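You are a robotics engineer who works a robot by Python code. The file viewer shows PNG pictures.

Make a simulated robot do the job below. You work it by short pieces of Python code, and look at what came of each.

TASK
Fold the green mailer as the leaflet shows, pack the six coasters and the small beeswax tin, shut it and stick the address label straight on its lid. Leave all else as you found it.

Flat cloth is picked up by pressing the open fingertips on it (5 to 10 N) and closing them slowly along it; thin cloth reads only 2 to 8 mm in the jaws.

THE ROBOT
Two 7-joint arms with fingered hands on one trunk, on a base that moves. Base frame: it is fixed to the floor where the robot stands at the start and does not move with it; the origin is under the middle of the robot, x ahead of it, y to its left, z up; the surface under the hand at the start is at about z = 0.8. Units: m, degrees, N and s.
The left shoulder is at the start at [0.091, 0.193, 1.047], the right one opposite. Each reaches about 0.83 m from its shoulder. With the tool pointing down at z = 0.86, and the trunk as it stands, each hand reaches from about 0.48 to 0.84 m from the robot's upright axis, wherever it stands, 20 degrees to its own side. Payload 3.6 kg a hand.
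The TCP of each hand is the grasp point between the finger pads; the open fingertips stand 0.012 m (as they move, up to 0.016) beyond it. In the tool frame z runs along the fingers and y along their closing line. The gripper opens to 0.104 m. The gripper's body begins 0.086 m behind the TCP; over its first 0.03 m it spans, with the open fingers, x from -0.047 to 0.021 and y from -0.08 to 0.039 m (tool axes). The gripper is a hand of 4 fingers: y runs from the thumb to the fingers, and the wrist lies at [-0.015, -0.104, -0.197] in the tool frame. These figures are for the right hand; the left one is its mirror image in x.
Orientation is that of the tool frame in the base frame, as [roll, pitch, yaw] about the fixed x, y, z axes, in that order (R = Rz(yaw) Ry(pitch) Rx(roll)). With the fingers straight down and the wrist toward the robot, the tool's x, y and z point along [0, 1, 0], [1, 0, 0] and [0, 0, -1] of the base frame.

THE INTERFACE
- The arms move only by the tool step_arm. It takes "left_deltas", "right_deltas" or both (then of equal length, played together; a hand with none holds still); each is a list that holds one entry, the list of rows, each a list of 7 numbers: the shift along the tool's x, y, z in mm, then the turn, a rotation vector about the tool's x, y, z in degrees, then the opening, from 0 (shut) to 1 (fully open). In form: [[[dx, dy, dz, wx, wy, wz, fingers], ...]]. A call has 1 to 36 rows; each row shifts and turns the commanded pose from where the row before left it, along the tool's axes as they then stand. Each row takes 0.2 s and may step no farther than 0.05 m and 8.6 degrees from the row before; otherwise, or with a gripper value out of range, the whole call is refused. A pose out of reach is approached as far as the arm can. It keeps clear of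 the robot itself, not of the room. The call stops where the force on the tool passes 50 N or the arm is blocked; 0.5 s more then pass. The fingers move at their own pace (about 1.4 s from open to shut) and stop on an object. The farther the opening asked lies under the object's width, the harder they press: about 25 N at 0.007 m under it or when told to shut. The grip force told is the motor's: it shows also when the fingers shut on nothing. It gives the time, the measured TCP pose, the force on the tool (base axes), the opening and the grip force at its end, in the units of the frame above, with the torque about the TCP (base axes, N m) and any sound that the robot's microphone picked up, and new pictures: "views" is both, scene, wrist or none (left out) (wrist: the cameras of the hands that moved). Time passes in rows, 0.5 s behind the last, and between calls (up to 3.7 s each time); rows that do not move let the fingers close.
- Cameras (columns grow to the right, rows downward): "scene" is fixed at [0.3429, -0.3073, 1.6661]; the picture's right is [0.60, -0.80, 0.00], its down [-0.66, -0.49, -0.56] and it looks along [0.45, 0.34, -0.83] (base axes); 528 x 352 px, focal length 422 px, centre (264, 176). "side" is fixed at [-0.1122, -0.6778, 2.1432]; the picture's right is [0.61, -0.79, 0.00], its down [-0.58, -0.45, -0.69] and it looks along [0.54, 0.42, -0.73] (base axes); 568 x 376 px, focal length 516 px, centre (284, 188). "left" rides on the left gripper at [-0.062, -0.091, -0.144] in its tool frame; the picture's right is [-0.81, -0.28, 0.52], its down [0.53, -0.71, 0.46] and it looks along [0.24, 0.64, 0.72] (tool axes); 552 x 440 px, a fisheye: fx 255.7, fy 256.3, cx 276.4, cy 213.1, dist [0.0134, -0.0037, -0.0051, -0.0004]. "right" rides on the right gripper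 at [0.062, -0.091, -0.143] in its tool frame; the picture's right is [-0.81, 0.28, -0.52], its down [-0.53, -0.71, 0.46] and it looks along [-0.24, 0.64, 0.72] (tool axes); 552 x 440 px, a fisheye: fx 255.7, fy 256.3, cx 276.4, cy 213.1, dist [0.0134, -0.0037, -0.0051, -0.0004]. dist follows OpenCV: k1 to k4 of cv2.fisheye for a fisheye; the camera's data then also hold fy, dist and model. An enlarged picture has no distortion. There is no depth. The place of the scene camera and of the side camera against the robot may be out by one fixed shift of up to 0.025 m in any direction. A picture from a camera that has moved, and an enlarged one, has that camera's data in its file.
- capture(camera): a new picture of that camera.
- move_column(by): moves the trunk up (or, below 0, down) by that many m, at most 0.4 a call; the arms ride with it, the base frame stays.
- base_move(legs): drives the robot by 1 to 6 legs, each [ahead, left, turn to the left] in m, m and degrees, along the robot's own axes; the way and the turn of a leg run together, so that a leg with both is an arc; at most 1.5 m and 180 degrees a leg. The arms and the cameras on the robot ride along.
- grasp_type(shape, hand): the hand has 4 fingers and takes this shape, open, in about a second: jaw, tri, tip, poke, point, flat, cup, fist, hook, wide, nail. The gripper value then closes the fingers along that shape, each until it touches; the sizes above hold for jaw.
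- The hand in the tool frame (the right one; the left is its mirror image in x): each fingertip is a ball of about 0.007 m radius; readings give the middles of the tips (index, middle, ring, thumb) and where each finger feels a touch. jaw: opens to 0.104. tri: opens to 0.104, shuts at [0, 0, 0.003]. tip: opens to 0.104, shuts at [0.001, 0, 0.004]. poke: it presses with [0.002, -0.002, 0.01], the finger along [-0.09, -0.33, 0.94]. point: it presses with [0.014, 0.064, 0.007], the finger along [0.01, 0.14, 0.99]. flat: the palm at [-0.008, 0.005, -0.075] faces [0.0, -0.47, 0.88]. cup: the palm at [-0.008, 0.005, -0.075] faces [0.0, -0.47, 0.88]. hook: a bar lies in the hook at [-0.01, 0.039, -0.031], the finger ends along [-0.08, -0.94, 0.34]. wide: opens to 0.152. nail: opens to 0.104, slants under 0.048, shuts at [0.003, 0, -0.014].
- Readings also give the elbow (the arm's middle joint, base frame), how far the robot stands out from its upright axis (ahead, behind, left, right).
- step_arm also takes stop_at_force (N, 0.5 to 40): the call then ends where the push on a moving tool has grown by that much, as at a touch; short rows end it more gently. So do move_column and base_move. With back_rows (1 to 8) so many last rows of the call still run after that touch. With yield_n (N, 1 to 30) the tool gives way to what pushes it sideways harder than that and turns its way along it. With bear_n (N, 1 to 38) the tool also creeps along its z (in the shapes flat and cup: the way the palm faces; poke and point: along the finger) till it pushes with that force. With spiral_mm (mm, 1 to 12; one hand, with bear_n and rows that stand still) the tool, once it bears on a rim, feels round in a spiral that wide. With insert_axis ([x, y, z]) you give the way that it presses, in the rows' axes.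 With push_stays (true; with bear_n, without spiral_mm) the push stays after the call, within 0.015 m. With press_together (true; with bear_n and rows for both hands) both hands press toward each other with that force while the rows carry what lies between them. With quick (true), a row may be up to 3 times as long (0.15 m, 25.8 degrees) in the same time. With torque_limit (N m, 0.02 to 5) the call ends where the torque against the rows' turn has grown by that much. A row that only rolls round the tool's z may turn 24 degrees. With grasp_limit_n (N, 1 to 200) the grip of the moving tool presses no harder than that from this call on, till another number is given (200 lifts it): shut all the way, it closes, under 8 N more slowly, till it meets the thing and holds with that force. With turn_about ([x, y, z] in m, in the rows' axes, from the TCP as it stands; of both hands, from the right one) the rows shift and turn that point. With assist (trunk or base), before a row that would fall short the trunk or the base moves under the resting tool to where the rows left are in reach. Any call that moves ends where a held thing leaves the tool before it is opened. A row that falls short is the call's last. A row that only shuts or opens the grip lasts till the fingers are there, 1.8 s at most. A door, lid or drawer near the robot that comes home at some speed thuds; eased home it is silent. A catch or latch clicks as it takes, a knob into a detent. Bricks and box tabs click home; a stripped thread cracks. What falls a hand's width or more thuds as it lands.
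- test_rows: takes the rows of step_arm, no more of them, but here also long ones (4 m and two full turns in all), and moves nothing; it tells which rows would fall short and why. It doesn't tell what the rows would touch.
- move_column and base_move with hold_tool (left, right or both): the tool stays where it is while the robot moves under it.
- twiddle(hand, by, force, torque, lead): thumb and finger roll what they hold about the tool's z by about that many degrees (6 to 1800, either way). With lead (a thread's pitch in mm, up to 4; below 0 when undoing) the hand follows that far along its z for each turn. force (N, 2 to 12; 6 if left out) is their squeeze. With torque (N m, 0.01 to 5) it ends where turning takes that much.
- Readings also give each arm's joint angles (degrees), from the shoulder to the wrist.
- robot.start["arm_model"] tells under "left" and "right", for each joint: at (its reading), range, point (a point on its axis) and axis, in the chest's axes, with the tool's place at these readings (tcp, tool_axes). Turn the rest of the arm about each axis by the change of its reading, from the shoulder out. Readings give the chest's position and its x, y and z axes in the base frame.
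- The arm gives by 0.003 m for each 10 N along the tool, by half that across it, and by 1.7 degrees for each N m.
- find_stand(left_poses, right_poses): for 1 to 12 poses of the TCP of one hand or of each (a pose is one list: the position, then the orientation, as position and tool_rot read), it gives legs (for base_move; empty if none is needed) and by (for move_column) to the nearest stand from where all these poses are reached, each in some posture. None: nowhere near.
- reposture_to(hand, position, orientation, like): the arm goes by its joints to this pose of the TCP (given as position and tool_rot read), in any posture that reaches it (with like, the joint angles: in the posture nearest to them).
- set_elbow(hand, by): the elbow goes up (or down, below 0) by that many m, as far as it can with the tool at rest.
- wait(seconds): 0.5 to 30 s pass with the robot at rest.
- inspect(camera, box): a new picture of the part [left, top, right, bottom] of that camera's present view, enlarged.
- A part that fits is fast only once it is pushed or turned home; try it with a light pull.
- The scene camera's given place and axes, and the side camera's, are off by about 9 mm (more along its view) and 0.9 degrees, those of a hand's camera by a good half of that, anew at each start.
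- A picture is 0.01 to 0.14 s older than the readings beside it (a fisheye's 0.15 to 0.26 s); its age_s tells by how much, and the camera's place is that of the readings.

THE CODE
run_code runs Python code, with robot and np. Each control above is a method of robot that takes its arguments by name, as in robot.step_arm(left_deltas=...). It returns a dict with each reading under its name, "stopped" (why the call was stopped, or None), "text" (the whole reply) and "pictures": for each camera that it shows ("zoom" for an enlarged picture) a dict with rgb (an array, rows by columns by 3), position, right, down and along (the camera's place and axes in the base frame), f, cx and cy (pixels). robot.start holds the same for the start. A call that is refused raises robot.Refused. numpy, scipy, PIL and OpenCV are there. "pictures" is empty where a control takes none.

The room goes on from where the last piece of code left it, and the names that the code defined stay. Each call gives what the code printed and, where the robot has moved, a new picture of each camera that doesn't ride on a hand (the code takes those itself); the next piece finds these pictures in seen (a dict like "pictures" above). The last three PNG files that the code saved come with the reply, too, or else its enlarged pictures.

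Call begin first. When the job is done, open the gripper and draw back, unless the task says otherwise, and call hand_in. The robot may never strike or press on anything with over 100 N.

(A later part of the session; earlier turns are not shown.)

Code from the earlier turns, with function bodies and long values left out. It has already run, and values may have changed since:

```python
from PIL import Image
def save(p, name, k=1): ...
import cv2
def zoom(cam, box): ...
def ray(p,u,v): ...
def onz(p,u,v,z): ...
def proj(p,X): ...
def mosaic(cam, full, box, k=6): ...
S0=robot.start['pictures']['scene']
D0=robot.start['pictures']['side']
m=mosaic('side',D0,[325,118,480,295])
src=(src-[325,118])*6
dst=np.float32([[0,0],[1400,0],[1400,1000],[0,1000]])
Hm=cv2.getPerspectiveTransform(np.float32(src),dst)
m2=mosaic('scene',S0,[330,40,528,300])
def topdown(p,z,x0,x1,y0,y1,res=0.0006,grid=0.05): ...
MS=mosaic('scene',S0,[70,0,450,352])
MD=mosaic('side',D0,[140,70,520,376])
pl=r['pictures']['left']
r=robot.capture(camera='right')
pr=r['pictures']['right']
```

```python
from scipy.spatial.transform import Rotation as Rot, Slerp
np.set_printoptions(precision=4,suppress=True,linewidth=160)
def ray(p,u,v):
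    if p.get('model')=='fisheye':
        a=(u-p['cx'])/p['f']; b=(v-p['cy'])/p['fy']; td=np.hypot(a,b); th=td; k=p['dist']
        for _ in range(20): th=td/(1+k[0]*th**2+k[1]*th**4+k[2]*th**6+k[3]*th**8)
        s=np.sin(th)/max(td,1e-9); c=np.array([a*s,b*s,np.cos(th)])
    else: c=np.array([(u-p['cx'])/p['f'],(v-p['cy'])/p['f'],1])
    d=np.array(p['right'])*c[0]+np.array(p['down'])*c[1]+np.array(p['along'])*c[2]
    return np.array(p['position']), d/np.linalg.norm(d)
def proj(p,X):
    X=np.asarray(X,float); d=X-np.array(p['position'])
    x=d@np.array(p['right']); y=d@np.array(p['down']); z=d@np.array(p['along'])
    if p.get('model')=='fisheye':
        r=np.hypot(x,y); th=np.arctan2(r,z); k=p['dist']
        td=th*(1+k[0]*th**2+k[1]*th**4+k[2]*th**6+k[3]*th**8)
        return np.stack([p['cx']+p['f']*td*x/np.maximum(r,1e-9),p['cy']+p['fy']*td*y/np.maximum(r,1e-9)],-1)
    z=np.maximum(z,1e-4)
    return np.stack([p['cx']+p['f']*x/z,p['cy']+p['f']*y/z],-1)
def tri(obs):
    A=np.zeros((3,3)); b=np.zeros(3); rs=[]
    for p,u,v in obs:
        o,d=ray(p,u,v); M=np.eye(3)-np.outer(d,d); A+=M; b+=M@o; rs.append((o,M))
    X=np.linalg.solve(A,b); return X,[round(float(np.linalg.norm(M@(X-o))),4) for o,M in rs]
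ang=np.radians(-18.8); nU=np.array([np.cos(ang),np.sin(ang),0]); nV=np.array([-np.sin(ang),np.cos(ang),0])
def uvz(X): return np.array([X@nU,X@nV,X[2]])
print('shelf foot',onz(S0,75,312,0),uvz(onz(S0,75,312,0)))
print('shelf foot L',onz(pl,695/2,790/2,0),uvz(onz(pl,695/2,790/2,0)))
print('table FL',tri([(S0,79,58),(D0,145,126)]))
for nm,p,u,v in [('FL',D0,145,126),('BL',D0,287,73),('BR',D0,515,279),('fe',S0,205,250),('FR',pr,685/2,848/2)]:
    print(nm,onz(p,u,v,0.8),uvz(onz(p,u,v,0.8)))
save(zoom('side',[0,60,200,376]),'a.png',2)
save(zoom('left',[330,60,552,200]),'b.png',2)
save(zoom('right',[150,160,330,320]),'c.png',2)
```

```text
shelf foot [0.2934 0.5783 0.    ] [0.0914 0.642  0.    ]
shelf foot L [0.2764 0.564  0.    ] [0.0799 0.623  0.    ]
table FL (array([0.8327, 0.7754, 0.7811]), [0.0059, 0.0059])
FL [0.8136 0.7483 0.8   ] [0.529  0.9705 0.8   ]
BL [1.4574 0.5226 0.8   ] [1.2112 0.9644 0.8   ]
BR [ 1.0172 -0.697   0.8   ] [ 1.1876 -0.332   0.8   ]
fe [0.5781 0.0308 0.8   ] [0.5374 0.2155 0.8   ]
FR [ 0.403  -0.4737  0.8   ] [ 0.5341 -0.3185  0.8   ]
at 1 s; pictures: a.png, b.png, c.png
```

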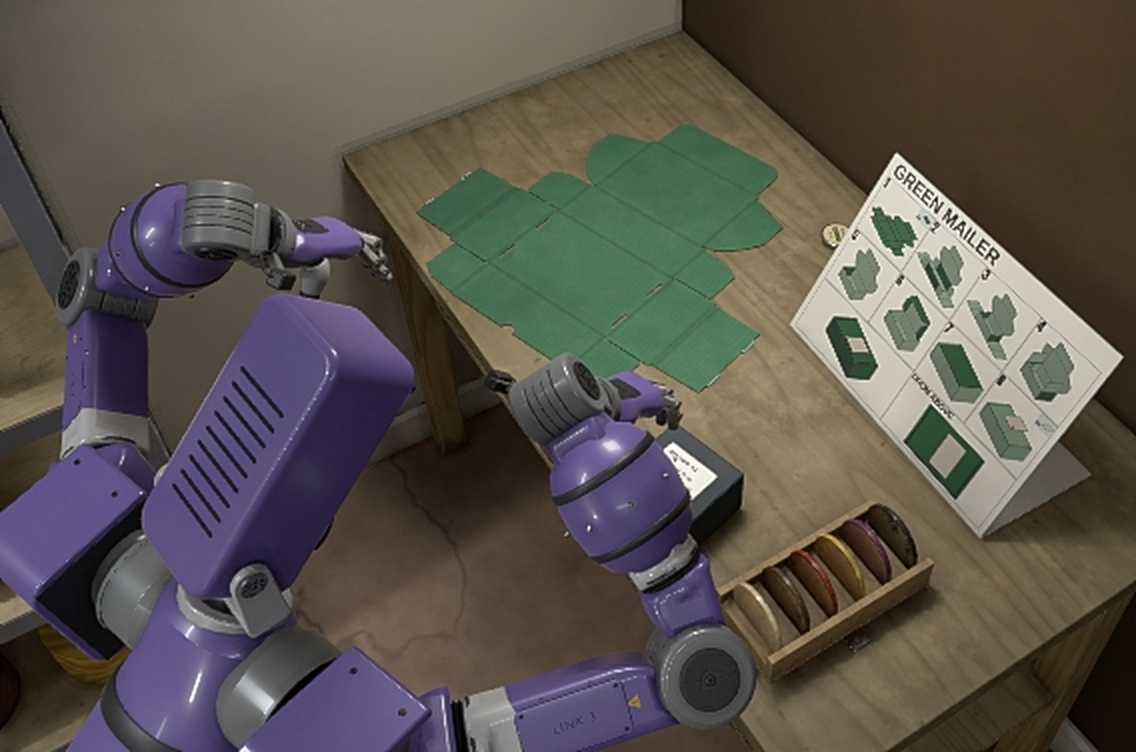

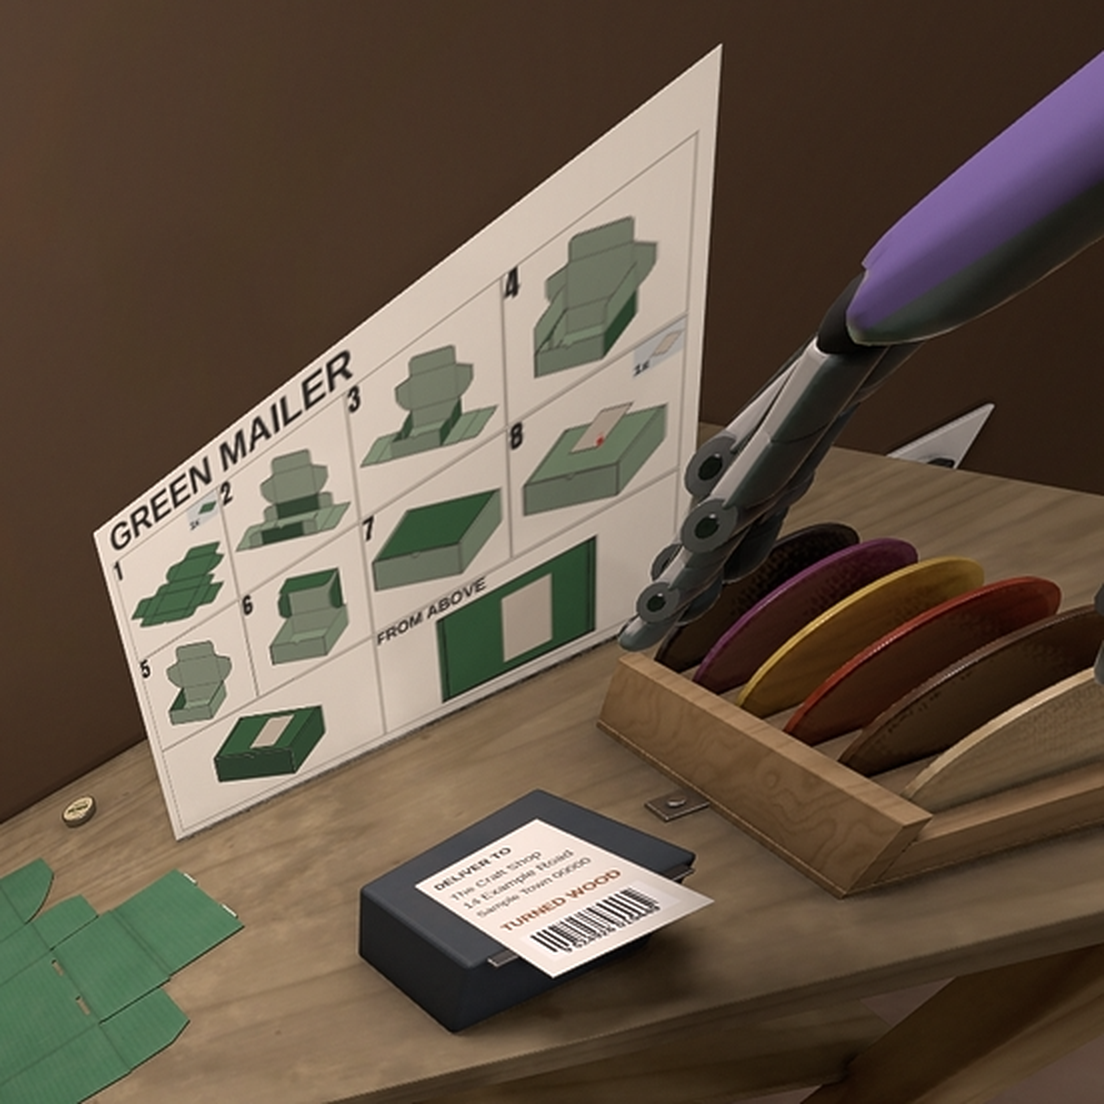

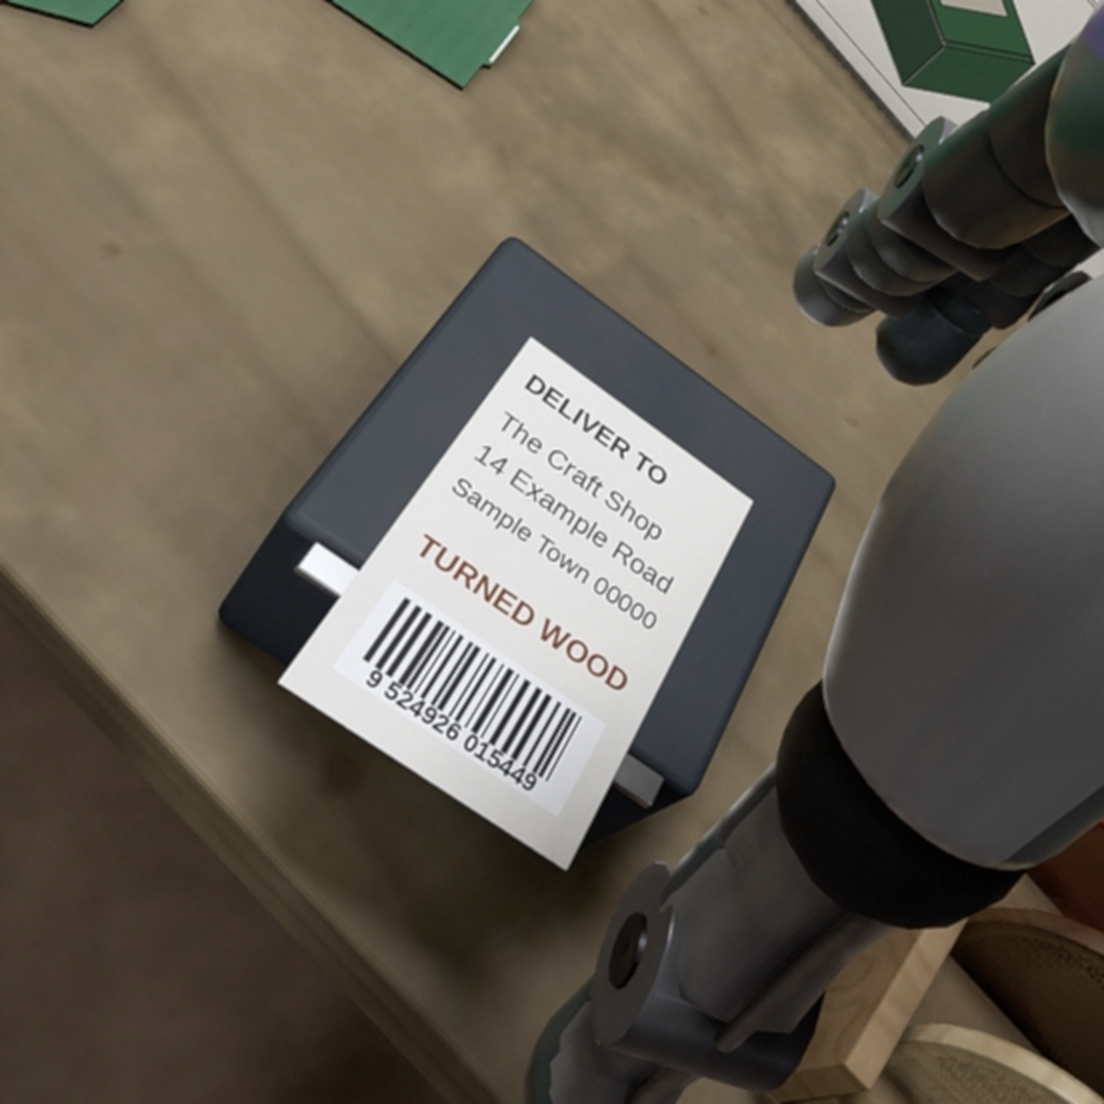

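```python
from scipy.optimize import least_squares
ST=dict(robot.start)
def upd(r):
    for k,v in r.items():
        if k not in('pictures',): ST[k]=v
    return r
def eul(e): return Rot.from_euler('xyz',e,degrees=True).as_matrix()
def toeul(R): return Rot.from_matrix(R).as_euler('xyz',degrees=True)
def rv(ax,deg): ax=np.asarray(ax,float); return Rot.from_rotvec(ax/np.linalg.norm(ax)*np.radians(deg)).as_matrix()
def Rz(d): return rv([0,0,1],d)
def pose(h): return np.array(ST[h+'_position'],float), eul(ST[h+'_tool_rot'])
def tips(h):
    p,R=pose(h); return p+np.array(ST[h+'_fingertips'])@R.T
AM=robot.start['arm_model']
def fk(h,q,chest=None):
    m=AM[h]; R=np.eye(3); t=np.zeros(3); pts=[]
    for i in range(7):
        a=np.array(m['axis'][i]); a=a/np.linalg.norm(a); c=np.array(m['point'][i])
        pts.append(R@c+t)
        Ri=Rot.from_rotvec(a*np.radians(q[i]-m['at'][i])).as_matrix()
        t=R@(c-Ri@c)+t; R=R@Ri
    p=R@np.array(m['tcp'])+t; Rt=R@np.array(m['tool_axes']).T
    cp,cR=chest if chest is not None else (np.array(ST['chest position']),np.array(ST['chest axes']).T)
    return cp+cR@p, cR@Rt, cp+np.array(pts)@cR.T
for h in('left','right'):
    p,R,pts=fk(h,ST[h+'_joint angles']); print(p,toeul(R),pose(h)[0]); print((pts-p)@R)
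for sh in ['poke','point','flat','hook','tip','nail','tri','fist','jaw']:
    r=upd(robot.grasp_type(shape=sh,hand='right')); print(sh,r['right_fingertips'],r['right_gripper_width'],r['time'])
print(r['text'])
```

```text
[0.4435 0.217  1.0877] [-179.9797   -0.0075   89.9788] [0.4423 0.2158 1.0887]
[[-0.0919 -0.3514  0.0419]
 [-0.0239 -0.3514  0.0419]
 [ 0.0533 -0.2988  0.0353]
 [ 0.2217 -0.162  -0.0029]
 [ 0.1654 -0.129  -0.0743]
 [ 0.015  -0.1044 -0.1972]
 [ 0.015  -0.0714 -0.1533]]
[ 0.5126 -0.1386  1.0305] [-179.9919    0.0131   90.0296] [ 0.5116 -0.1405  1.0314]
[[ 0.0149 -0.4205 -0.0153]
 [-0.0531 -0.4205 -0.0153]
 [-0.1113 -0.3476 -0.009 ]
 [-0.231  -0.1625 -0.0135]
 [-0.168  -0.1257 -0.0768]
 [-0.015  -0.1044 -0.1972]
 [-0.015  -0.0713 -0.1533]]
poke [[0.0028, 0.0028, 0.005], [-0.0085, -0.003, -0.0451], [-0.0252, -0.0064, -0.0488], [0.0105, 0.0002, -0.0378]] 0.0 2.1
point [[0.0142, 0.0619, 0.001], [-0.0096, -0.0077, -0.0526], [-0.0249, -0.0112, -0.0577], [0.018, 0.0343, -0.0272]] 0.0 3.7
flat [[0.0112, 0.0944, -0.0204], [-0.0104, 0.1016, -0.0155], [-0.0316, 0.0888, -0.015], [0.0432, 0.0569, -0.0468]] 0.0 4.6
hook [[0.0076, 0.035, -0.0154], [-0.0101, 0.0399, -0.0083], [-0.0279, 0.033, -0.0146], [0.0499, 0.0501, -0.0431]] 0.0399 5.5
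tip [[-0.0007, 0.0552, 0.0024], [-0.0086, -0.002, -0.0416], [-0.0246, -0.0069, -0.0541], [0.0065, -0.0546, 0.003]] 0.097 6.4
nail [[0.0002, 0.0587, 0.0013], [-0.0089, -0.0025, -0.0473], [-0.0252, -0.007, -0.0564], [-0.0004, -0.0592, 0.0019]] 0.1037 7.3
tri [[0.0083, 0.0584, 0.0035], [-0.0087, 0.0545, 0.004], [-0.0252, -0.007, -0.0564], [-0.0004, -0.0592, 0.0019]] 0.1014 8.2
fist [[0.0058, -0.0066, -0.056], [-0.0099, -0.0058, -0.0538], [-0.0252, -0.0099, -0.0587], [0.0222, 0.0202, -0.0188]] 0.0 9.8
jaw [[0.0067, 0.0554, 0.0041], [-0.0114, 0.0555, 0.0042], [-0.0265, 0.0532, 0.001], [0.003, -0.0573, 0.002]] 0.0945 10.8
time: 10.8
left_position: [0.4423, 0.2158, 1.0887]
left_tool_rot: [180.0, 0.0, 90.0]
left_wrist_force: [0.0, 0.4, -0.4]
left_ft_torque: [-0.03, -0.03, -0.01]
left_gripper_width: 0.1039
left_finger_force: 0.1
left_shape: jaw
left_fingertips: [[-0.0061, 0.0585, 0.0035], [0.0114, 0.0593, 0.0039], [0.028, 0.0603, 0.0006], [0.0003, -0.0595, 0.0017]]
left_joint angles: [132.7, 55.5, -44.8, 121.2, 85.5, -115.2, 58.1]
left_elbow: [0.2818, 0.438, 1.0918]
right_position: [0.5117, -0.1405, 1.0313]
right_tool_rot: [-180.0, 0.0, 90.0]
right_wrist_force: [-0.1, -0.4, 0.5]
right_ft_torque: [0.0, 0.0, -0.01]
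right_gripper_width: 0.0945
right_finger_force: 0.1
right_shape: jaw
right_fingertips: [[0.0067, 0.0554, 0.0041], [-0.0114, 0.0555, 0.0042], [-0.0265, 0.0532, 0.001], [0.003, -0.0573, 0.002]]
right_joint angles: [120.6, 38.6, -46.1, 116.3, 65.7, -115.2, 59.6]
right_elbow: [0.3488, -0.3696, 1.0447]
trunk travel left (down, up): [-0.275, 0.261]
robot x, y, heading: [-0.0005, 0.0, -0.1]
stands out: [0.587, 0.288, 0.515, 0.446]
chest position: [0.0758, 0.0007, 1.0575]
chest axes: [[0.8142, 0.0, -0.5806], [0.0, 1.0, 0.0], [0.5806, 0.0, 0.8142]]
at 11 s; pictures: scene, side
```

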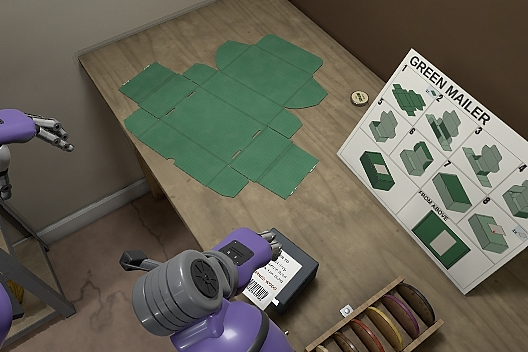

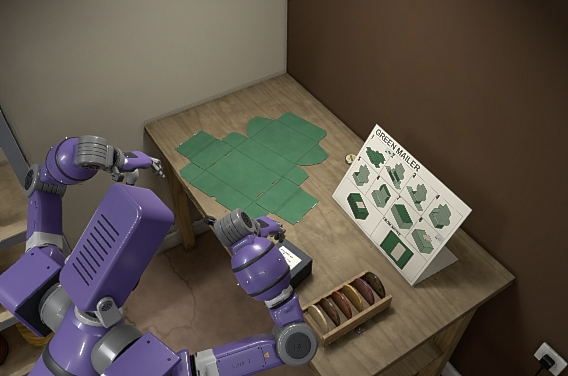

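```python
GR={'left':1.0,'right':1.0}
CMD={h:pose(h) for h in('left','right')}
def interp(p0,R0,p1,R1,step=0.02,astep=6,n=None):
    w=Rot.from_matrix(R0.T@R1).as_rotvec()
    if n is None: n=max(1,int(np.ceil(max(np.linalg.norm(p1-p0)/step,np.degrees(np.linalg.norm(w))/astep))))
    return [(p0+(p1-p0)*k/n, R0@Rot.from_rotvec(w*k/n).as_matrix()) for k in range(1,n+1)]
def torows(start,poses,g):
    p,R=start; rows=[]
    for i,(q,Q) in enumerate(poses):
        gg=g[i] if hasattr(g,'__len__') else g
        rows.append([float(x) for x in list(R.T@(q-p)*1000)+list(np.degrees(Rot.from_matrix(R.T@Q).as_rotvec()))+[gg]]); p,R=q,Q
    return rows
def brief(r,hs=('left','right')):
    for h in hs:
        print(' ',h,'p',r[h+'_position'],'e',r[h+'_tool_rot'],'F',r[h+'_wrist_force'],'w',r[h+'_gripper_width'],'gf',r[h+'_finger_force'],'q',r[h+'_joint angles'])
    extra=[l for l in r['text'].split('\n') if not any(l.startswith(k) for k in('time:','left_position','left_tool','left_wrist','left_ft','left_gripper','left_finger_f','left_shape','left_fingertips','left_joint','left_elbow','right_position','right_tool','right_wrist','right_ft','right_gripper','right_finger_f','right_shape','right_fingertips','right_joint','right_elbow','trunk tr','robot x','stands','chest'))]
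    if extra: print('  >>',extra)
def play(L=None,R=None,gl=None,gr=None,quiet=False,**kw):
    P={'left':L,'right':R}; G={'left':gl,'right':gr}
    hs=[h for h in P if P[h] is not None]; n=max(len(P[h]) for h in hs)
    for h in hs:
        P[h]=list(P[h])+[P[h][-1]]*(n-len(P[h]))
        if G[h] is None: G[h]=GR[h]
        if not hasattr(G[h],'__len__'): G[h]=[G[h]]*n
        G[h]=list(G[h])+[G[h][-1]]*(n-len(G[h]))
    for i in range(0,n,36):
        a={h+'_deltas':[torows(CMD[h],P[h][i:i+36],G[h][i:i+36])] for h in hs}
        r=upd(robot.step_arm(**a,**kw))
        for h in hs:
            CMD[h]=P[h][i:i+36][-1]; GR[h]=G[h][i:i+36][-1]
            if r['stopped'] or 'bear_n' in kw or 'yield_n' in kw or 'short' in r['text']: CMD[h]=pose(h)
        if r['stopped'] or 'short' in r['text']: break
    if not quiet or r['stopped']: brief(r,hs)
    return r
def line(h,wps,step=0.02,astep=6,start=None):
    p,R=start if start is not None else CMD[h]; out=[]
    for q,Q in wps:
        q=p if q is None else np.array(q,float); Q=R if Q is None else Q
        out+=interp(p,R,q,Q,step,astep); p,R=q,Q
    return out
def go(h,p=None,R=None,g=None,step=0.02,astep=6,**kw):
    ps=line(h,[(p,R)],step,astep)
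    return play(L=ps,gl=g,**kw) if h=='left' else play(R=ps,gr=g,**kw)
def run(h,ps,g=None,**kw):
    return play(L=ps,gl=g,**kw) if h=='left' else play(R=ps,gr=g,**kw)
def sync():
    for h in('left','right'): CMD[h]=pose(h)
def test(h,ps,g=None):
    r=robot.test_rows(**{h+'_deltas':[torows(CMD[h],ps,GR[h] if g is None else g)]}); return r['text']
def shape(h,s):
    r=upd(robot.grasp_type(shape=s,hand=h)); GR[h]=1.0; return r
r=upd(robot.move_column(by=0.2)); sync(); print(r['text'])
```

```text
time: 14.0
left_position: [0.4433, 0.2174, 1.2881]
left_tool_rot: [-179.8, 0.1, 89.9]
left_wrist_force: [0.7, 0.5, 0.1]
left_ft_torque: [0.01, 0.02, 0.02]
left_gripper_width: 0.1039
left_finger_force: 0.0
left_shape: jaw
left_fingertips: [[-0.0061, 0.0585, 0.0035], [0.0114, 0.0593, 0.0039], [0.028, 0.0603, 0.0006], [0.0003, -0.0595, 0.0017]]
left_joint angles: [112.4, 50.6, -43.4, 113.7, 77.1, -114.9, 51.6]
left_elbow: [0.2615, 0.4215, 1.2804]
right_position: [0.5117, -0.1406, 1.2291]
right_tool_rot: [-179.7, -0.1, 90.1]
right_wrist_force: [-0.3, 0.2, 0.2]
right_ft_torque: [-0.03, 0.02, 0.02]
right_gripper_width: 0.1036
right_finger_force: 0.1
right_shape: jaw
right_fingertips: [[0.0068, 0.0575, 0.0027], [-0.0111, 0.0588, 0.0042], [-0.0271, 0.0602, 0.0], [0.0, -0.0587, 0.0016]]
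right_joint angles: [101.2, 33.3, -42.8, 106.8, 57.1, -114.3, 50.5]
right_elbow: [0.3194, -0.3463, 1.2301]
trunk travel left (down, up): [-0.475, 0.061]
robot x, y, heading: [-0.0005, 0.0, -0.1]
stands out: [0.588, 0.26, 0.499, 0.424]
chest position: [0.0279, 0.0003, 1.2566]
chest axes: [[0.9415, 0.0, -0.337], [0.0, 1.0, 0.0], [0.337, 0.0, 0.9415]]
at 14 s; pictures: scene, side
```

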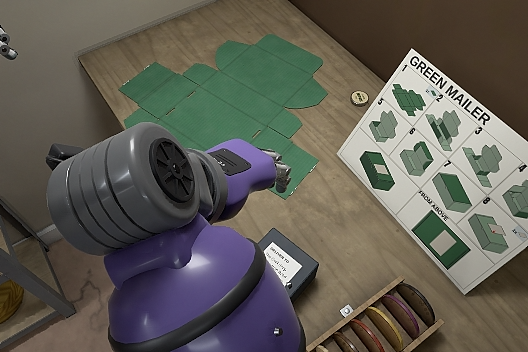

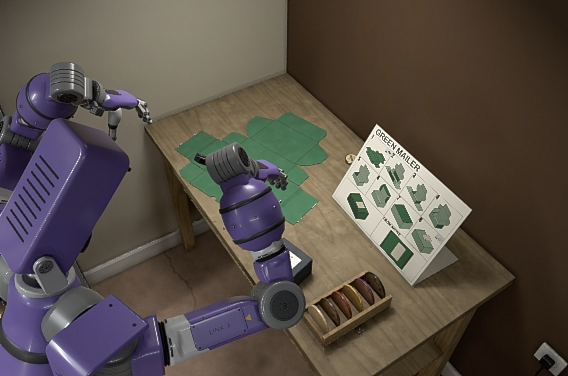

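```python
RD=eul([180,0,90])
r=play(L=line('left',[([0.47,0.22,0.93],RD)]),R=line('right',[([0.58,-0.06,1.04],RD)]))
print(ST['left_elbow'],ST['right_elbow'],ST['stands out'])
def look(cam,X,half):
    p=robot.capture(camera=cam)['pictures'][cam]
    u,v=proj(p,X); H,W=p['rgb'].shape[:2]
    asp=H/W if cam in('scene','side') else 1
    b=[max(0,u-half),max(0,v-half*asp),min(W,u+half),min(H,v+half*asp)]
    return zoom(cam,[float(x) for x in b])
def tile(ims,nc,w=None):
    ims=[im['rgb'] if isinstance(im,dict) else im for im in ims]
    if w: ims=[cv2.resize(im,(w,int(im.shape[0]*w/im.shape[1])),interpolation=cv2.INTER_AREA if im.shape[1]>w else cv2.INTER_CUBIC) for im in ims]
    h=max(i.shape[0] for i in ims); w=max(i.shape[1] for i in ims); nr=(len(ims)+nc-1)//nc
    out=np.zeros((nr*h,nc*w,3),np.uint8)
    for k,im in enumerate(ims): out[k//nc*h:k//nc*h+im.shape[0],k%nc*w:k%nc*w+im.shape[1]]=im
    return out
def sv(im,name): Image.fromarray(im['rgb'] if isinstance(im,dict) else im).save(name)
p=robot.capture(camera='left')['pictures']['left']; save(p,'a.png'); print(proj(p,pose('right')[0]))
```

```text
left p [0.4703, 0.2194, 0.9304] e [179.8, -0.2, 90.1] F [0.5, 0.8, -0.3] w 0.1039 gf 0.1 q [70.9, 62.9, -68.7, 122.0, 35.4, -68.2, 63.6]
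  right p [0.5828, -0.0599, 1.0421] e [179.6, 0.0, 90.1] F [-0.1, 0.7, -0.4] w 0.1036 gf 0.1 q [90.2, 26.7, -64.9, 95.8, 40.8, -88.0, 58.2]
  >> ["left joints allow a turn about the tool's z of: [220.0, -110.0]", "right joints allow a turn about the tool's z of: [100.0, -120.0]"]
[0.184, 0.4561, 1.1535] [0.3218, -0.3099, 1.1628] [0.659, 0.26, 0.529, 0.382]
[425.9071 -58.7024]
at 18 s; pictures: scene, side, a.png
```

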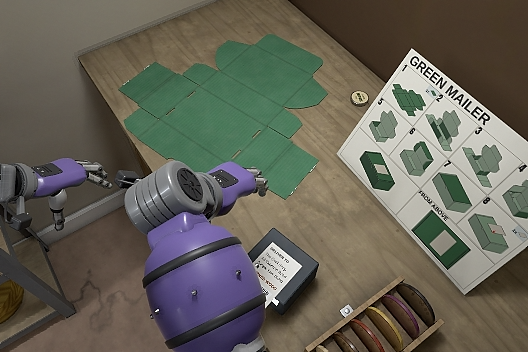

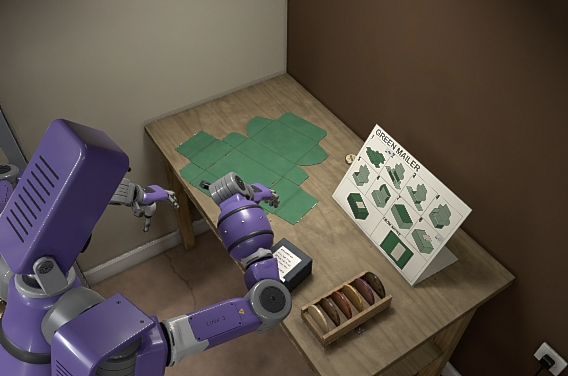

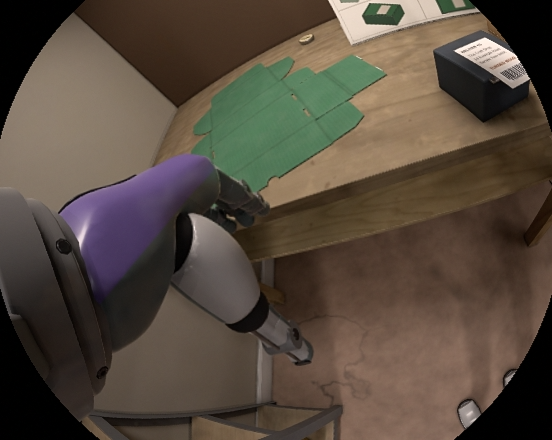

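```python
r=go('right',[0.55,-0.28,1.08])
Rl=rv([1,0,0],-50)@RD
print(test('left',line('left',[([0.60,0.12,1.0],Rl)])))
r=go('left',[0.60,0.12,1.0],Rl)
print(ST['left_elbow'],ST['stands out'])
def hold(h,g,n=3,**kw): return run(h,[CMD[h]]*n,g,quiet=True,**kw)
def prof(h='left',res=0.0004):
    p,R=pose(h)
    z=look('scene',p+R@np.array([0,-0.01,-0.06]),75)
    ys=np.arange(-0.13,0.13,res); zs=np.arange(-0.17,0.04,res); Y,Z=np.meshgrid(ys,zs)
    X=p+Y[...,None]*R[:,1]+Z[...,None]*R[:,2]
    uv=proj(z,X).astype(np.float32); im=cv2.remap(z['rgb'],uv[...,0],uv[...,1],cv2.INTER_CUBIC)
    for y in np.arange(-0.12,0.13,0.02):
        for zz in np.arange(-0.16,0.04,0.02): cv2.drawMarker(im,(int((y+0.13)/res),int((zz+0.17)/res)),(255,255,0) if abs(y)+abs(zz)>1e-6 else (255,0,0),cv2.MARKER_CROSS,5,1)
    for t in ST[h+'_fingertips']: cv2.circle(im,(int((t[1]+0.13)/res),int((t[2]+0.17)/res)),int(0.007/res),(0,255,255),1)
    return im
ims=[]
for sh,gs in [('jaw',[1,0]),('nail',[0.35,0]),('poke',[None]),('point',[None]),('flat',[None]),('hook',[None])]:
    shape('left',sh)
    for g in gs:
        if g is not None: hold('left',g,8)
        else: upd(robot.wait(seconds=0.7))
        im=prof(); cv2.putText(im,'%s %s'%(sh,g),(10,25),0,0.8,(255,255,255),2); ims.append(im); print(sh,g,ST['left_fingertips'])
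sv(tile(ims[:4],2),'a.png'); sv(tile(ims[4:],2),'b.png')
```

```text
right p [0.5511, -0.2794, 1.0831] e [179.6, 0.0, 90.1] F [-0.1, 0.2, 0.5] w 0.1036 gf 0.2 q [85.5, 59.5, -52.5, 105.0, 58.6, -79.3, 38.5]
  >> ["right joints allow a turn about the tool's z of: [150.0, -120.0]"]
every row is in reach
left fingertips at the last pose, as now bent (base frame): [[0.658, 0.114, 1.004], [0.659, 0.125, 0.99], [0.66, 0.139, 0.98], [0.541, 0.119, 0.999]]
  left p [0.6011, 0.1205, 1.0011] e [179.8, 50.0, 90.1] F [0.1, -0.1, -1.0] w 0.1039 gf 0.1 q [71.8, 48.1, -57.1, 87.0, 86.9, -34.6, 38.1]
  >> ["left joints allow a turn about the tool's z of: [70.0, -120.0]"]
[0.2343, 0.4076, 1.1207] [0.676, 0.26, 0.485, 0.525]
jaw 1 [[-0.0061, 0.0585, 0.0035], [0.0114, 0.0593, 0.0039], [0.028, 0.0603, 0.0006], [0.0003, -0.0595, 0.0017]]
jaw 0 [[-0.0055, 0.0023, 0.0045], [0.0121, 0.0025, 0.0024], [0.027, 0.0043, 0.0003], [0.0018, -0.0009, 0.0014]]
nail 0.35 [[-0.003, 0.0253, -0.0143], [0.0084, -0.0043, -0.0471], [0.0246, -0.0073, -0.0547], [-0.0012, -0.0265, -0.0153]]
nail 0 [[-0.0037, 0.0033, -0.0138], [0.0083, -0.0029, -0.0586], [0.0254, -0.0052, -0.0651], [-0.0017, -0.0063, -0.0155]]
poke None [[-0.0022, 0.0001, 0.0027], [0.0091, -0.0039, -0.0469], [0.0254, -0.0064, -0.0557], [-0.0058, -0.004, -0.0414]]
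point None [[-0.0144, 0.0634, -0.0001], [0.0086, -0.0072, -0.0568], [0.0252, -0.0093, -0.0631], [-0.0173, 0.0309, -0.0274]]
flat None [[-0.0119, 0.097, -0.0246], [0.0109, 0.1056, -0.0206], [0.0328, 0.0982, -0.0243], [-0.042, 0.0561, -0.0472]]
hook None [[-0.0082, 0.0328, -0.0165], [0.0101, 0.0371, -0.0096], [0.0291, 0.0315, -0.0149], [-0.0484, 0.0487, -0.0422]]
at 46 s; pictures: scene, side, a.png, b.png
```

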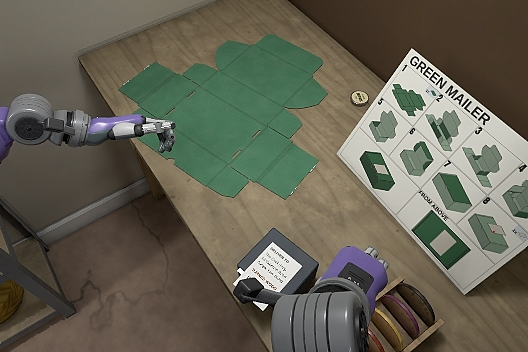

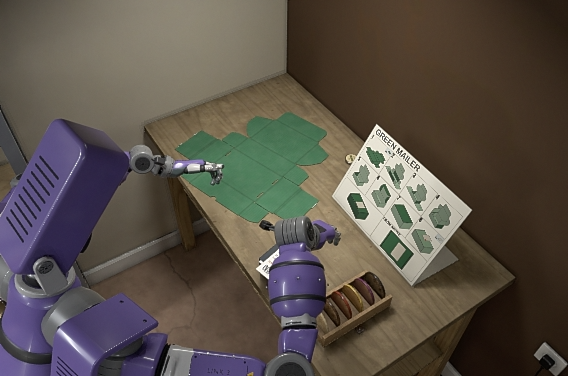

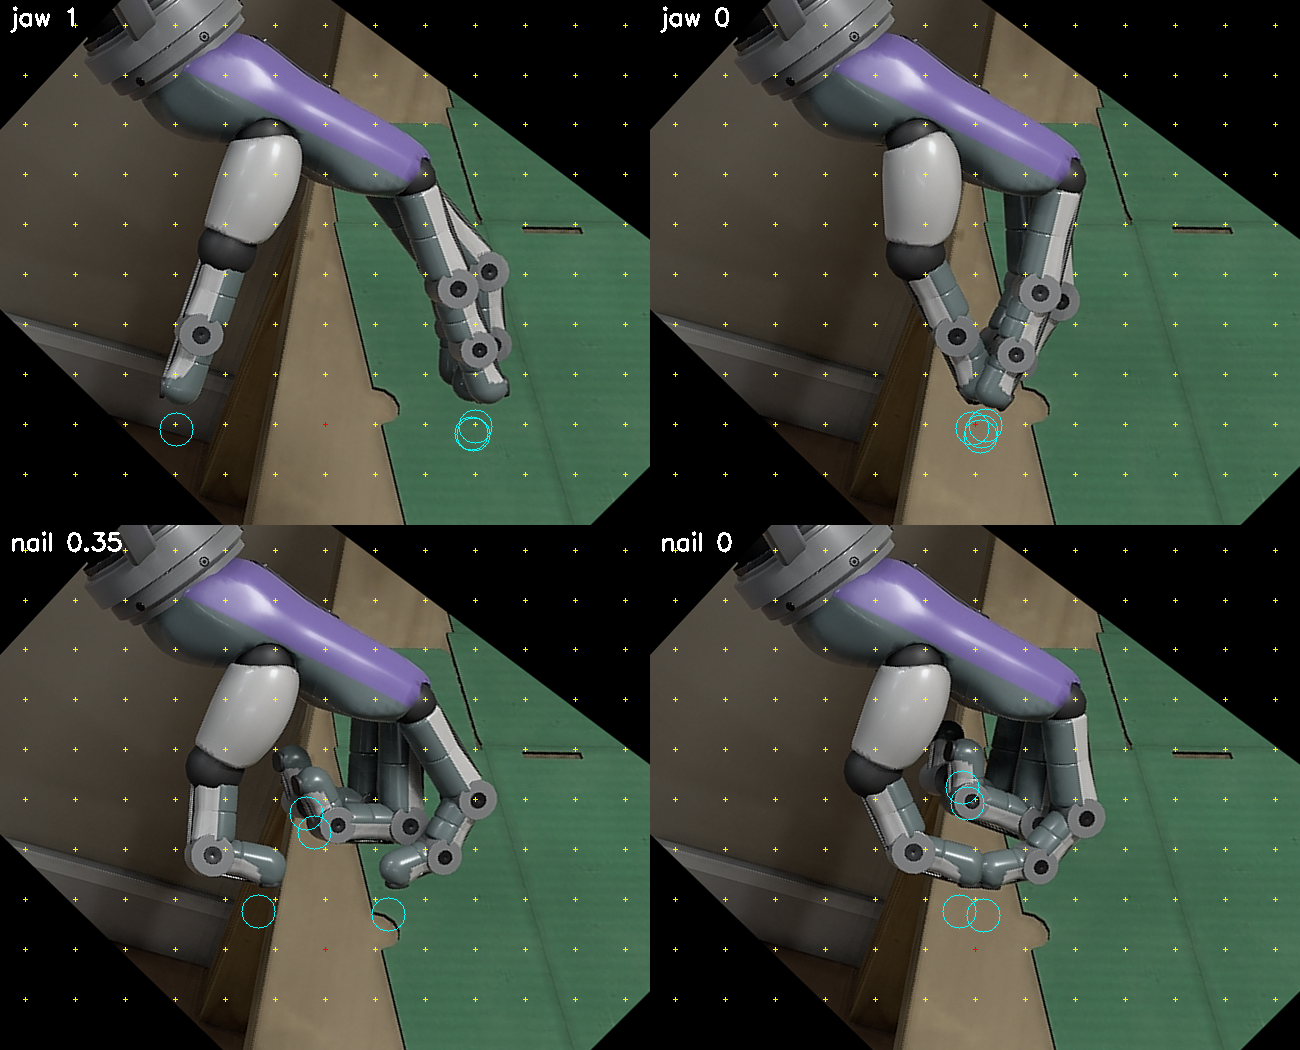

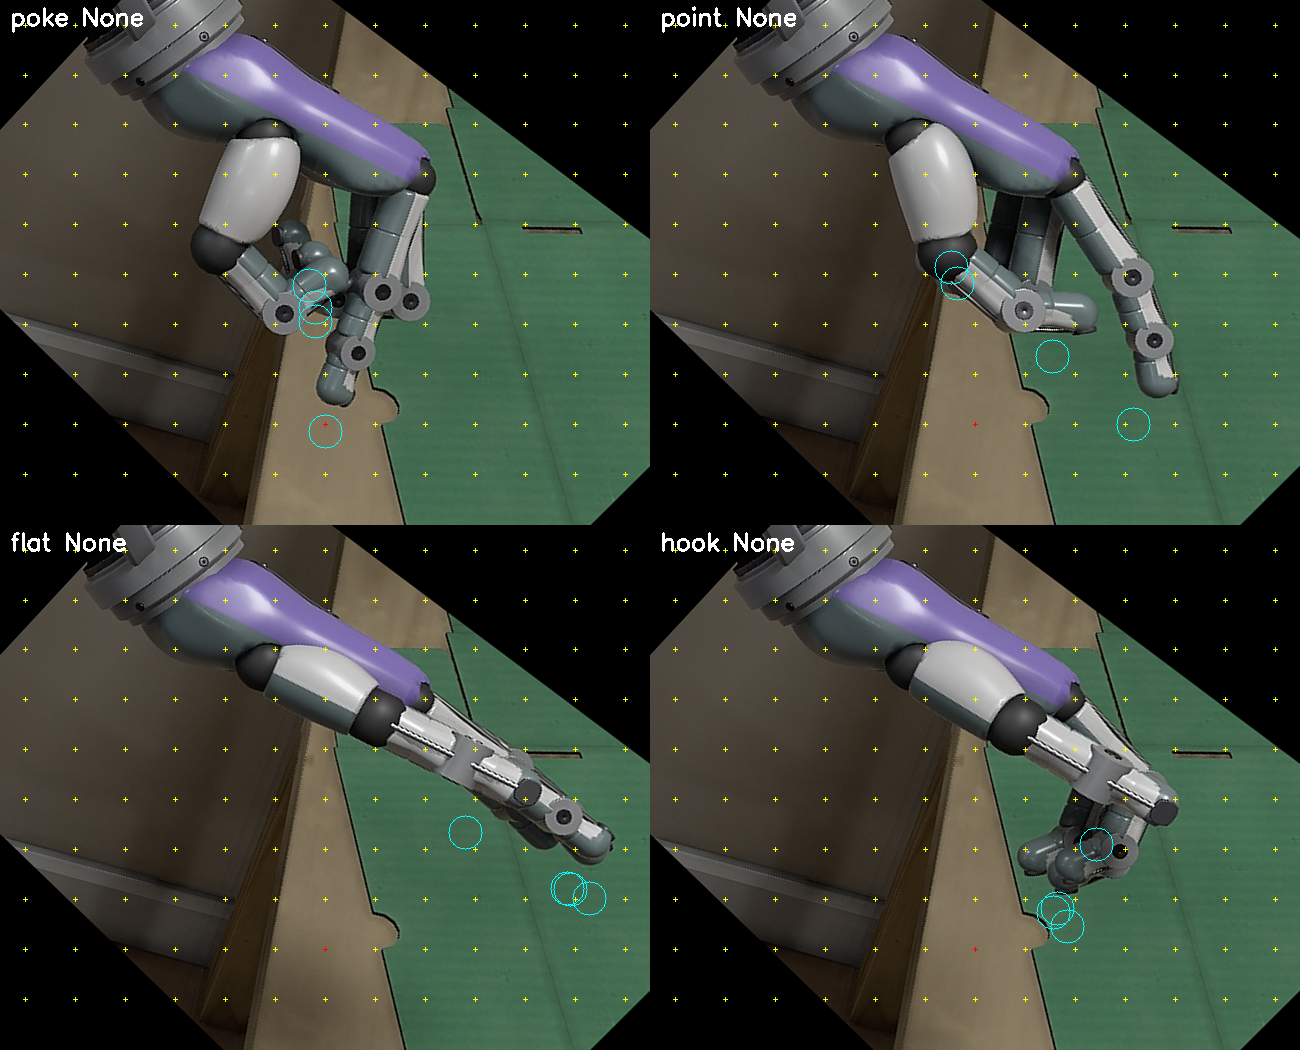

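```python
shape('left','poke'); shape('right','poke')
r=play(L=line('left',[([0.55,0.17,1.0],rv([1,0,0],-20)@RD)]),R=line('right',[([0.50,-0.22,1.03],RD)]))
print(ST['left_elbow'],ST['right_elbow'],ST['stands out'])
r=upd(robot.base_move(legs=[[0.32,0,0],[0,0.17,0]])); sync(); print(r['text'])
```

```text
left p [0.5491, 0.1701, 1.0011] e [179.4, 19.9, 89.9] F [-0.1, 1.1, 0.3] w 0.0 gf 0.2 q [79.6, 56.1, -63.6, 106.2, 57.5, -56.7, 56.8]
  right p [0.5011, -0.2189, 1.0325] e [179.6, 0.0, 90.1] F [0.3, 0.2, -0.5] w 0.0 gf 0.2 q [78.7, 59.3, -56.7, 120.0, 49.2, -80.4, 54.1]
  >> ["left joints allow a turn about the tool's z of: [130.0, -160.0]", "right joints allow a turn about the tool's z of: [120.0, -210.0]"]
[0.2208, 0.4353, 1.1617] [0.2097, -0.4457, 1.1711] [0.592, 0.26, 0.512, 0.523]
time: 54.1
left_position: [0.8632, 0.3446, 1.0014]
left_tool_rot: [179.6, 20.0, 90.4]
left_wrist_force: [-1.1, -0.8, 0.2]
left_ft_torque: [-0.02, 0.0, 0.03]
left_gripper_width: 0.0
left_finger_force: 0.0
left_shape: poke
left_fingertips: [[-0.0035, -0.0004, 0.0027], [0.0083, -0.0035, -0.0467], [0.0247, -0.0075, -0.0548], [-0.0053, -0.0031, -0.0417]]
left_joint angles: [79.6, 56.0, -63.6, 105.9, 57.8, -56.6, 56.5]
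left_elbow: [0.5345, 0.6083, 1.1617]
right_position: [0.8159, -0.0442, 1.0328]
right_tool_rot: [179.6, 0.1, 90.4]
right_wrist_force: [-0.1, 0.0, -0.4]
right_ft_torque: [0.0, -0.02, -0.01]
right_gripper_width: 0.0
right_finger_force: 0.2
right_shape: poke
right_fingertips: [[0.0013, 0.0007, 0.0034], [-0.009, -0.003, -0.0465], [-0.0247, -0.0075, -0.055], [0.0061, -0.0027, -0.0412]]
right_joint angles: [78.7, 59.3, -56.7, 119.9, 49.3, -80.5, 54.0]
right_elbow: [0.528, -0.2764, 1.1703]
trunk travel left (down, up): [-0.475, 0.061]
robot x, y, heading: [0.3108, 0.1671, 0.5]
stands out: [0.592, 0.26, 0.513, 0.521]
chest position: [0.3424, 0.1719, 1.2558]
chest axes: [[0.9417, 0.007, -0.3365], [-0.0079, 1.0, -0.0013], [0.3364, 0.0039, 0.9417]]
at 54 s; pictures: scene, side
```

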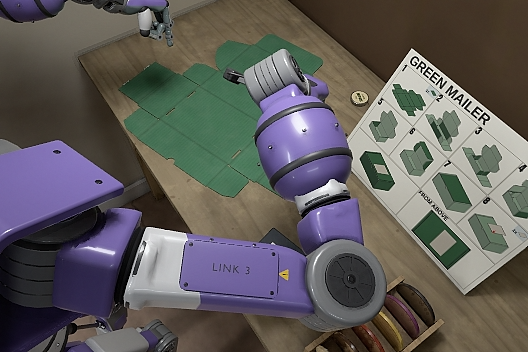

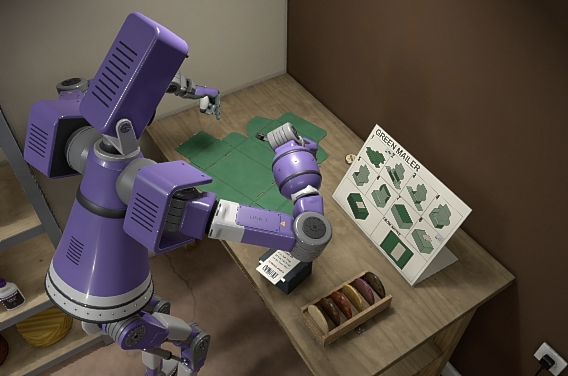

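```python
CAL=[]
def grab(h):
    upd(robot.wait(seconds=0.5))
    p=robot.capture(camera=h)['pictures'][h]
    u,v=proj(p,[0.88,0.26,0.8]); u=np.clip(u,150,400); v=np.clip(v,130,300)
    z=zoom(h,[float(u-130),float(v-130),float(u+130),float(v+130)])
    CAL.append((h,pose(h),p,z)); return p,z
ims=[]
for p,R in [([0.80,0.36,0.95],RD),([0.82,0.42,0.93],Rz(-35)@RD),([0.85,0.40,0.95],rv([1,0,0],-30)@RD),([0.80,0.40,0.97],rv([0,1,0],-25)@RD),([0.85,0.42,0.92],Rz(-70)@RD),([0.76,0.40,0.98],Rz(15)@rv([0,1,0],15)@RD)]:
    ps=line('left',[(p,R)]); t=test('left',line('left',[(p,R)],1,90))
    if 'every row' not in t: print(t); continue
    r=run('left',ps,quiet=True); print(ST['left_elbow'],ST['left_position'],p); ims+=grab('left')
sv(tile(ims,4,400),'a.png')
```

```text
[0.5298, 0.6093, 1.1537] [0.8011, 0.3597, 0.9516] [0.8, 0.36, 0.95]
[0.4958, 0.6328, 1.1791] [0.8195, 0.4194, 0.9297] [0.82, 0.42, 0.93]
[0.4901, 0.6349, 1.1678] [0.8502, 0.3974, 0.9491] [0.85, 0.4, 0.95]
[0.4524, 0.6463, 1.153] [0.8006, 0.4008, 0.9696] [0.8, 0.4, 0.97]
[0.5529, 0.5948, 1.1784] [0.8496, 0.4188, 0.9198] [0.85, 0.42, 0.92]
[0.5254, 0.6261, 1.2241] [0.7597, 0.3989, 0.9796] [0.76, 0.4, 0.98]
at 71 s; pictures: scene, side, a.png
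```

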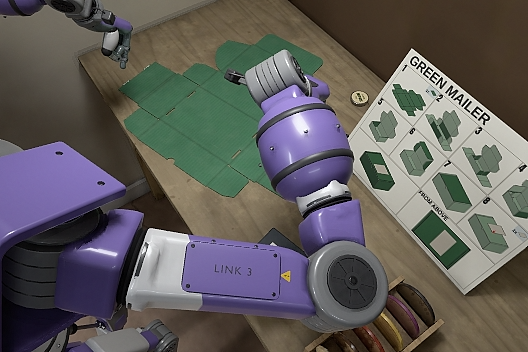

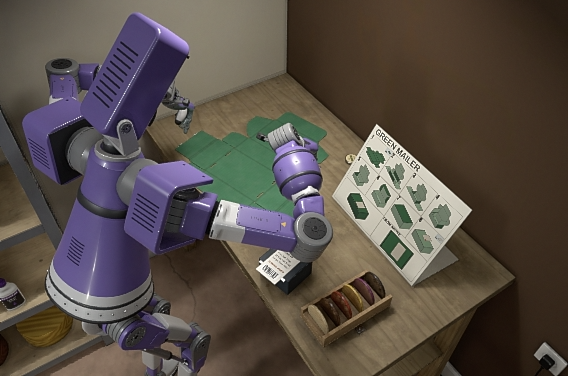

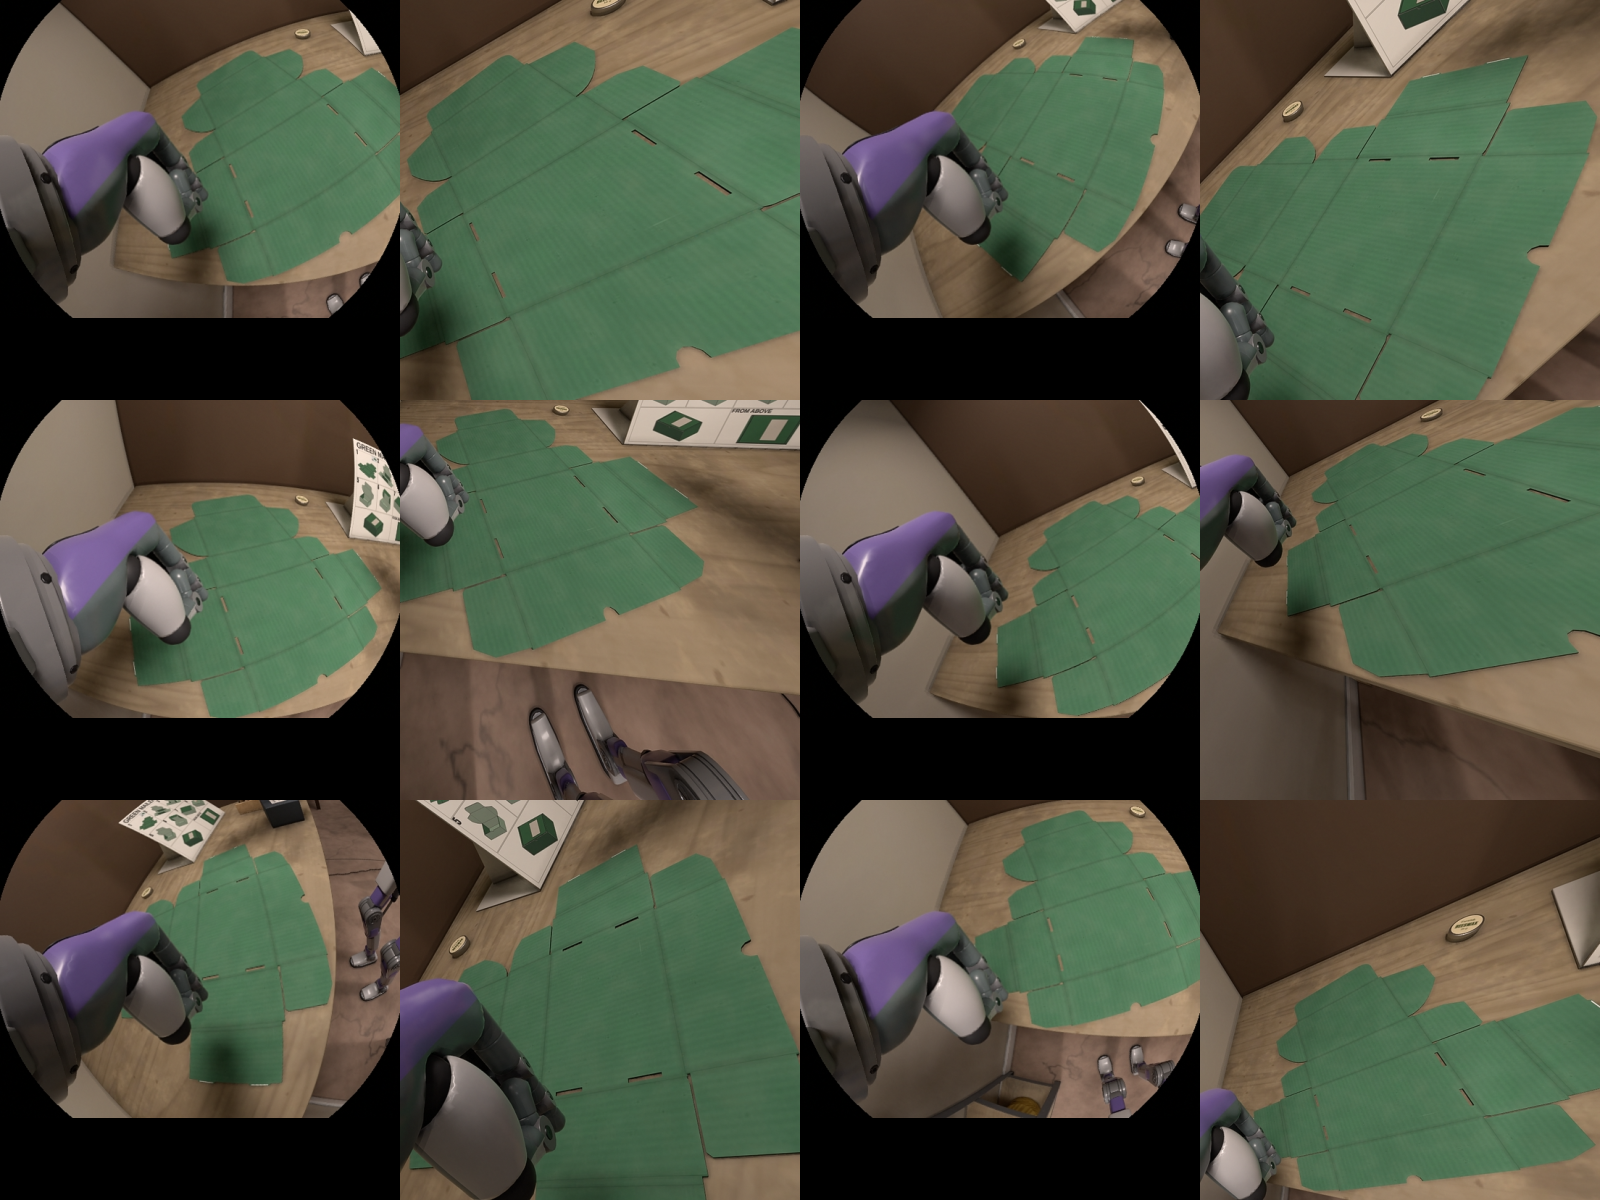

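```python
r=go('left',[0.80,0.48,0.98],RD,quiet=True)
ims=[]
for p,R in [([0.80,0.12,0.95],RD),([0.82,0.08,0.95],Rz(35)@RD),([0.85,0.12,0.96],rv([1,0,0],30)@RD),([0.80,0.12,0.98],rv([0,1,0],-25)@RD),([0.85,0.12,0.94],Rz(60)@RD),([0.76,0.12,0.98],Rz(-15)@rv([0,1,0],15)@RD)]:
    ps=line('right',[(p,R)]); t=test('right',line('right',[(p,R)],1,90))
    if 'every row' not in t: print(t); continue
    r=run('right',ps,quiet=True); print(ST['right_elbow'],ST['right_position'],p); ims+=grab('right')
sv(tile(ims[::2],3,400),'a.png')
def touch(h,dz=-0.04,F=3,d=None):
    p,R=CMD[h]; d=np.array([0,0,dz]) if d is None else np.array(d)
    r=run(h,line(h,[(p+d,R)],0.002),stop_at_force=F,quiet=True)
    print('  tip',tips(h)[0]); return r
r=go('right',[0.85,0.16,0.95],RD,quiet=True); r=go('right',[0.85,0.17,0.835],RD)
r=touch('right'); r=upd(robot.wait(seconds=1)); brief(r,['right']); print(tips('right')[0])
```

```text
[0.5979, -0.1643, 1.0958] [0.8006, 0.1185, 0.9491] [0.8, 0.12, 0.95]
[0.5679, -0.2261, 1.1343] [0.8201, 0.0787, 0.9492] [0.82, 0.08, 0.95]
[0.5553, -0.2112, 1.0905] [0.8511, 0.1186, 0.9587] [0.85, 0.12, 0.96]
[0.5626, -0.175, 1.062] [0.8004, 0.1176, 0.9795] [0.8, 0.12, 0.98]
[0.6151, -0.1891, 1.1658] [0.8505, 0.1185, 0.9395] [0.85, 0.12, 0.94]
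[0.6266, -0.1584, 1.1657] [0.7605, 0.1175, 0.9794] [0.76, 0.12, 0.98]
  right p [0.8494, 0.1695, 0.8317] e [-179.9, 0.1, 89.9] F [0.5, -0.2, 0.2] w 0.0 gf 0.1 q [81.4, 19.9, -92.1, 86.8, 26.1, -68.5, 82.3]
  >> ["right joints allow a turn about the tool's z of: [90.0, -50.0]"]
  right p [0.8514, 0.169, 0.8136] e [180.0, 0.1, 89.9] F [0.4, -1.0, 0.6] w 0.0 gf 0.0 q [79.5, 18.9, -92.3, 83.8, 24.3, -66.3, 82.4]
  >> ['right_touch: [[0.0047, 0.0031, 0.0111], -, -, -]', "right joints allow a turn about the tool's z of: [80.0, -50.0]", "stopped in row 13 (right hand): the force on the tool changed by as much as was asked; the commanded pose now lies on the row's line, as far along as the tool got"]
  tip [0.8514 0.1707 0.8106]
  right p [0.8515, 0.169, 0.8136] e [180.0, 0.1, 89.9] F [0.1, -0.4, 0.9] w 0.0 gf 0.1 q [79.5, 18.9, -92.3, 83.8, 24.3, -66.3, 82.4]
  >> ['left_mean force: [-0.4, 0.09, -0.25]', 'right_mean force: [-0.27, -0.15, 0.67]', 'right_touch: [[0.0054, 0.0033, 0.0107], -, -, -]']
[0.8515 0.1707 0.8106]
at 98 s; pictures: scene, side, a.png
```

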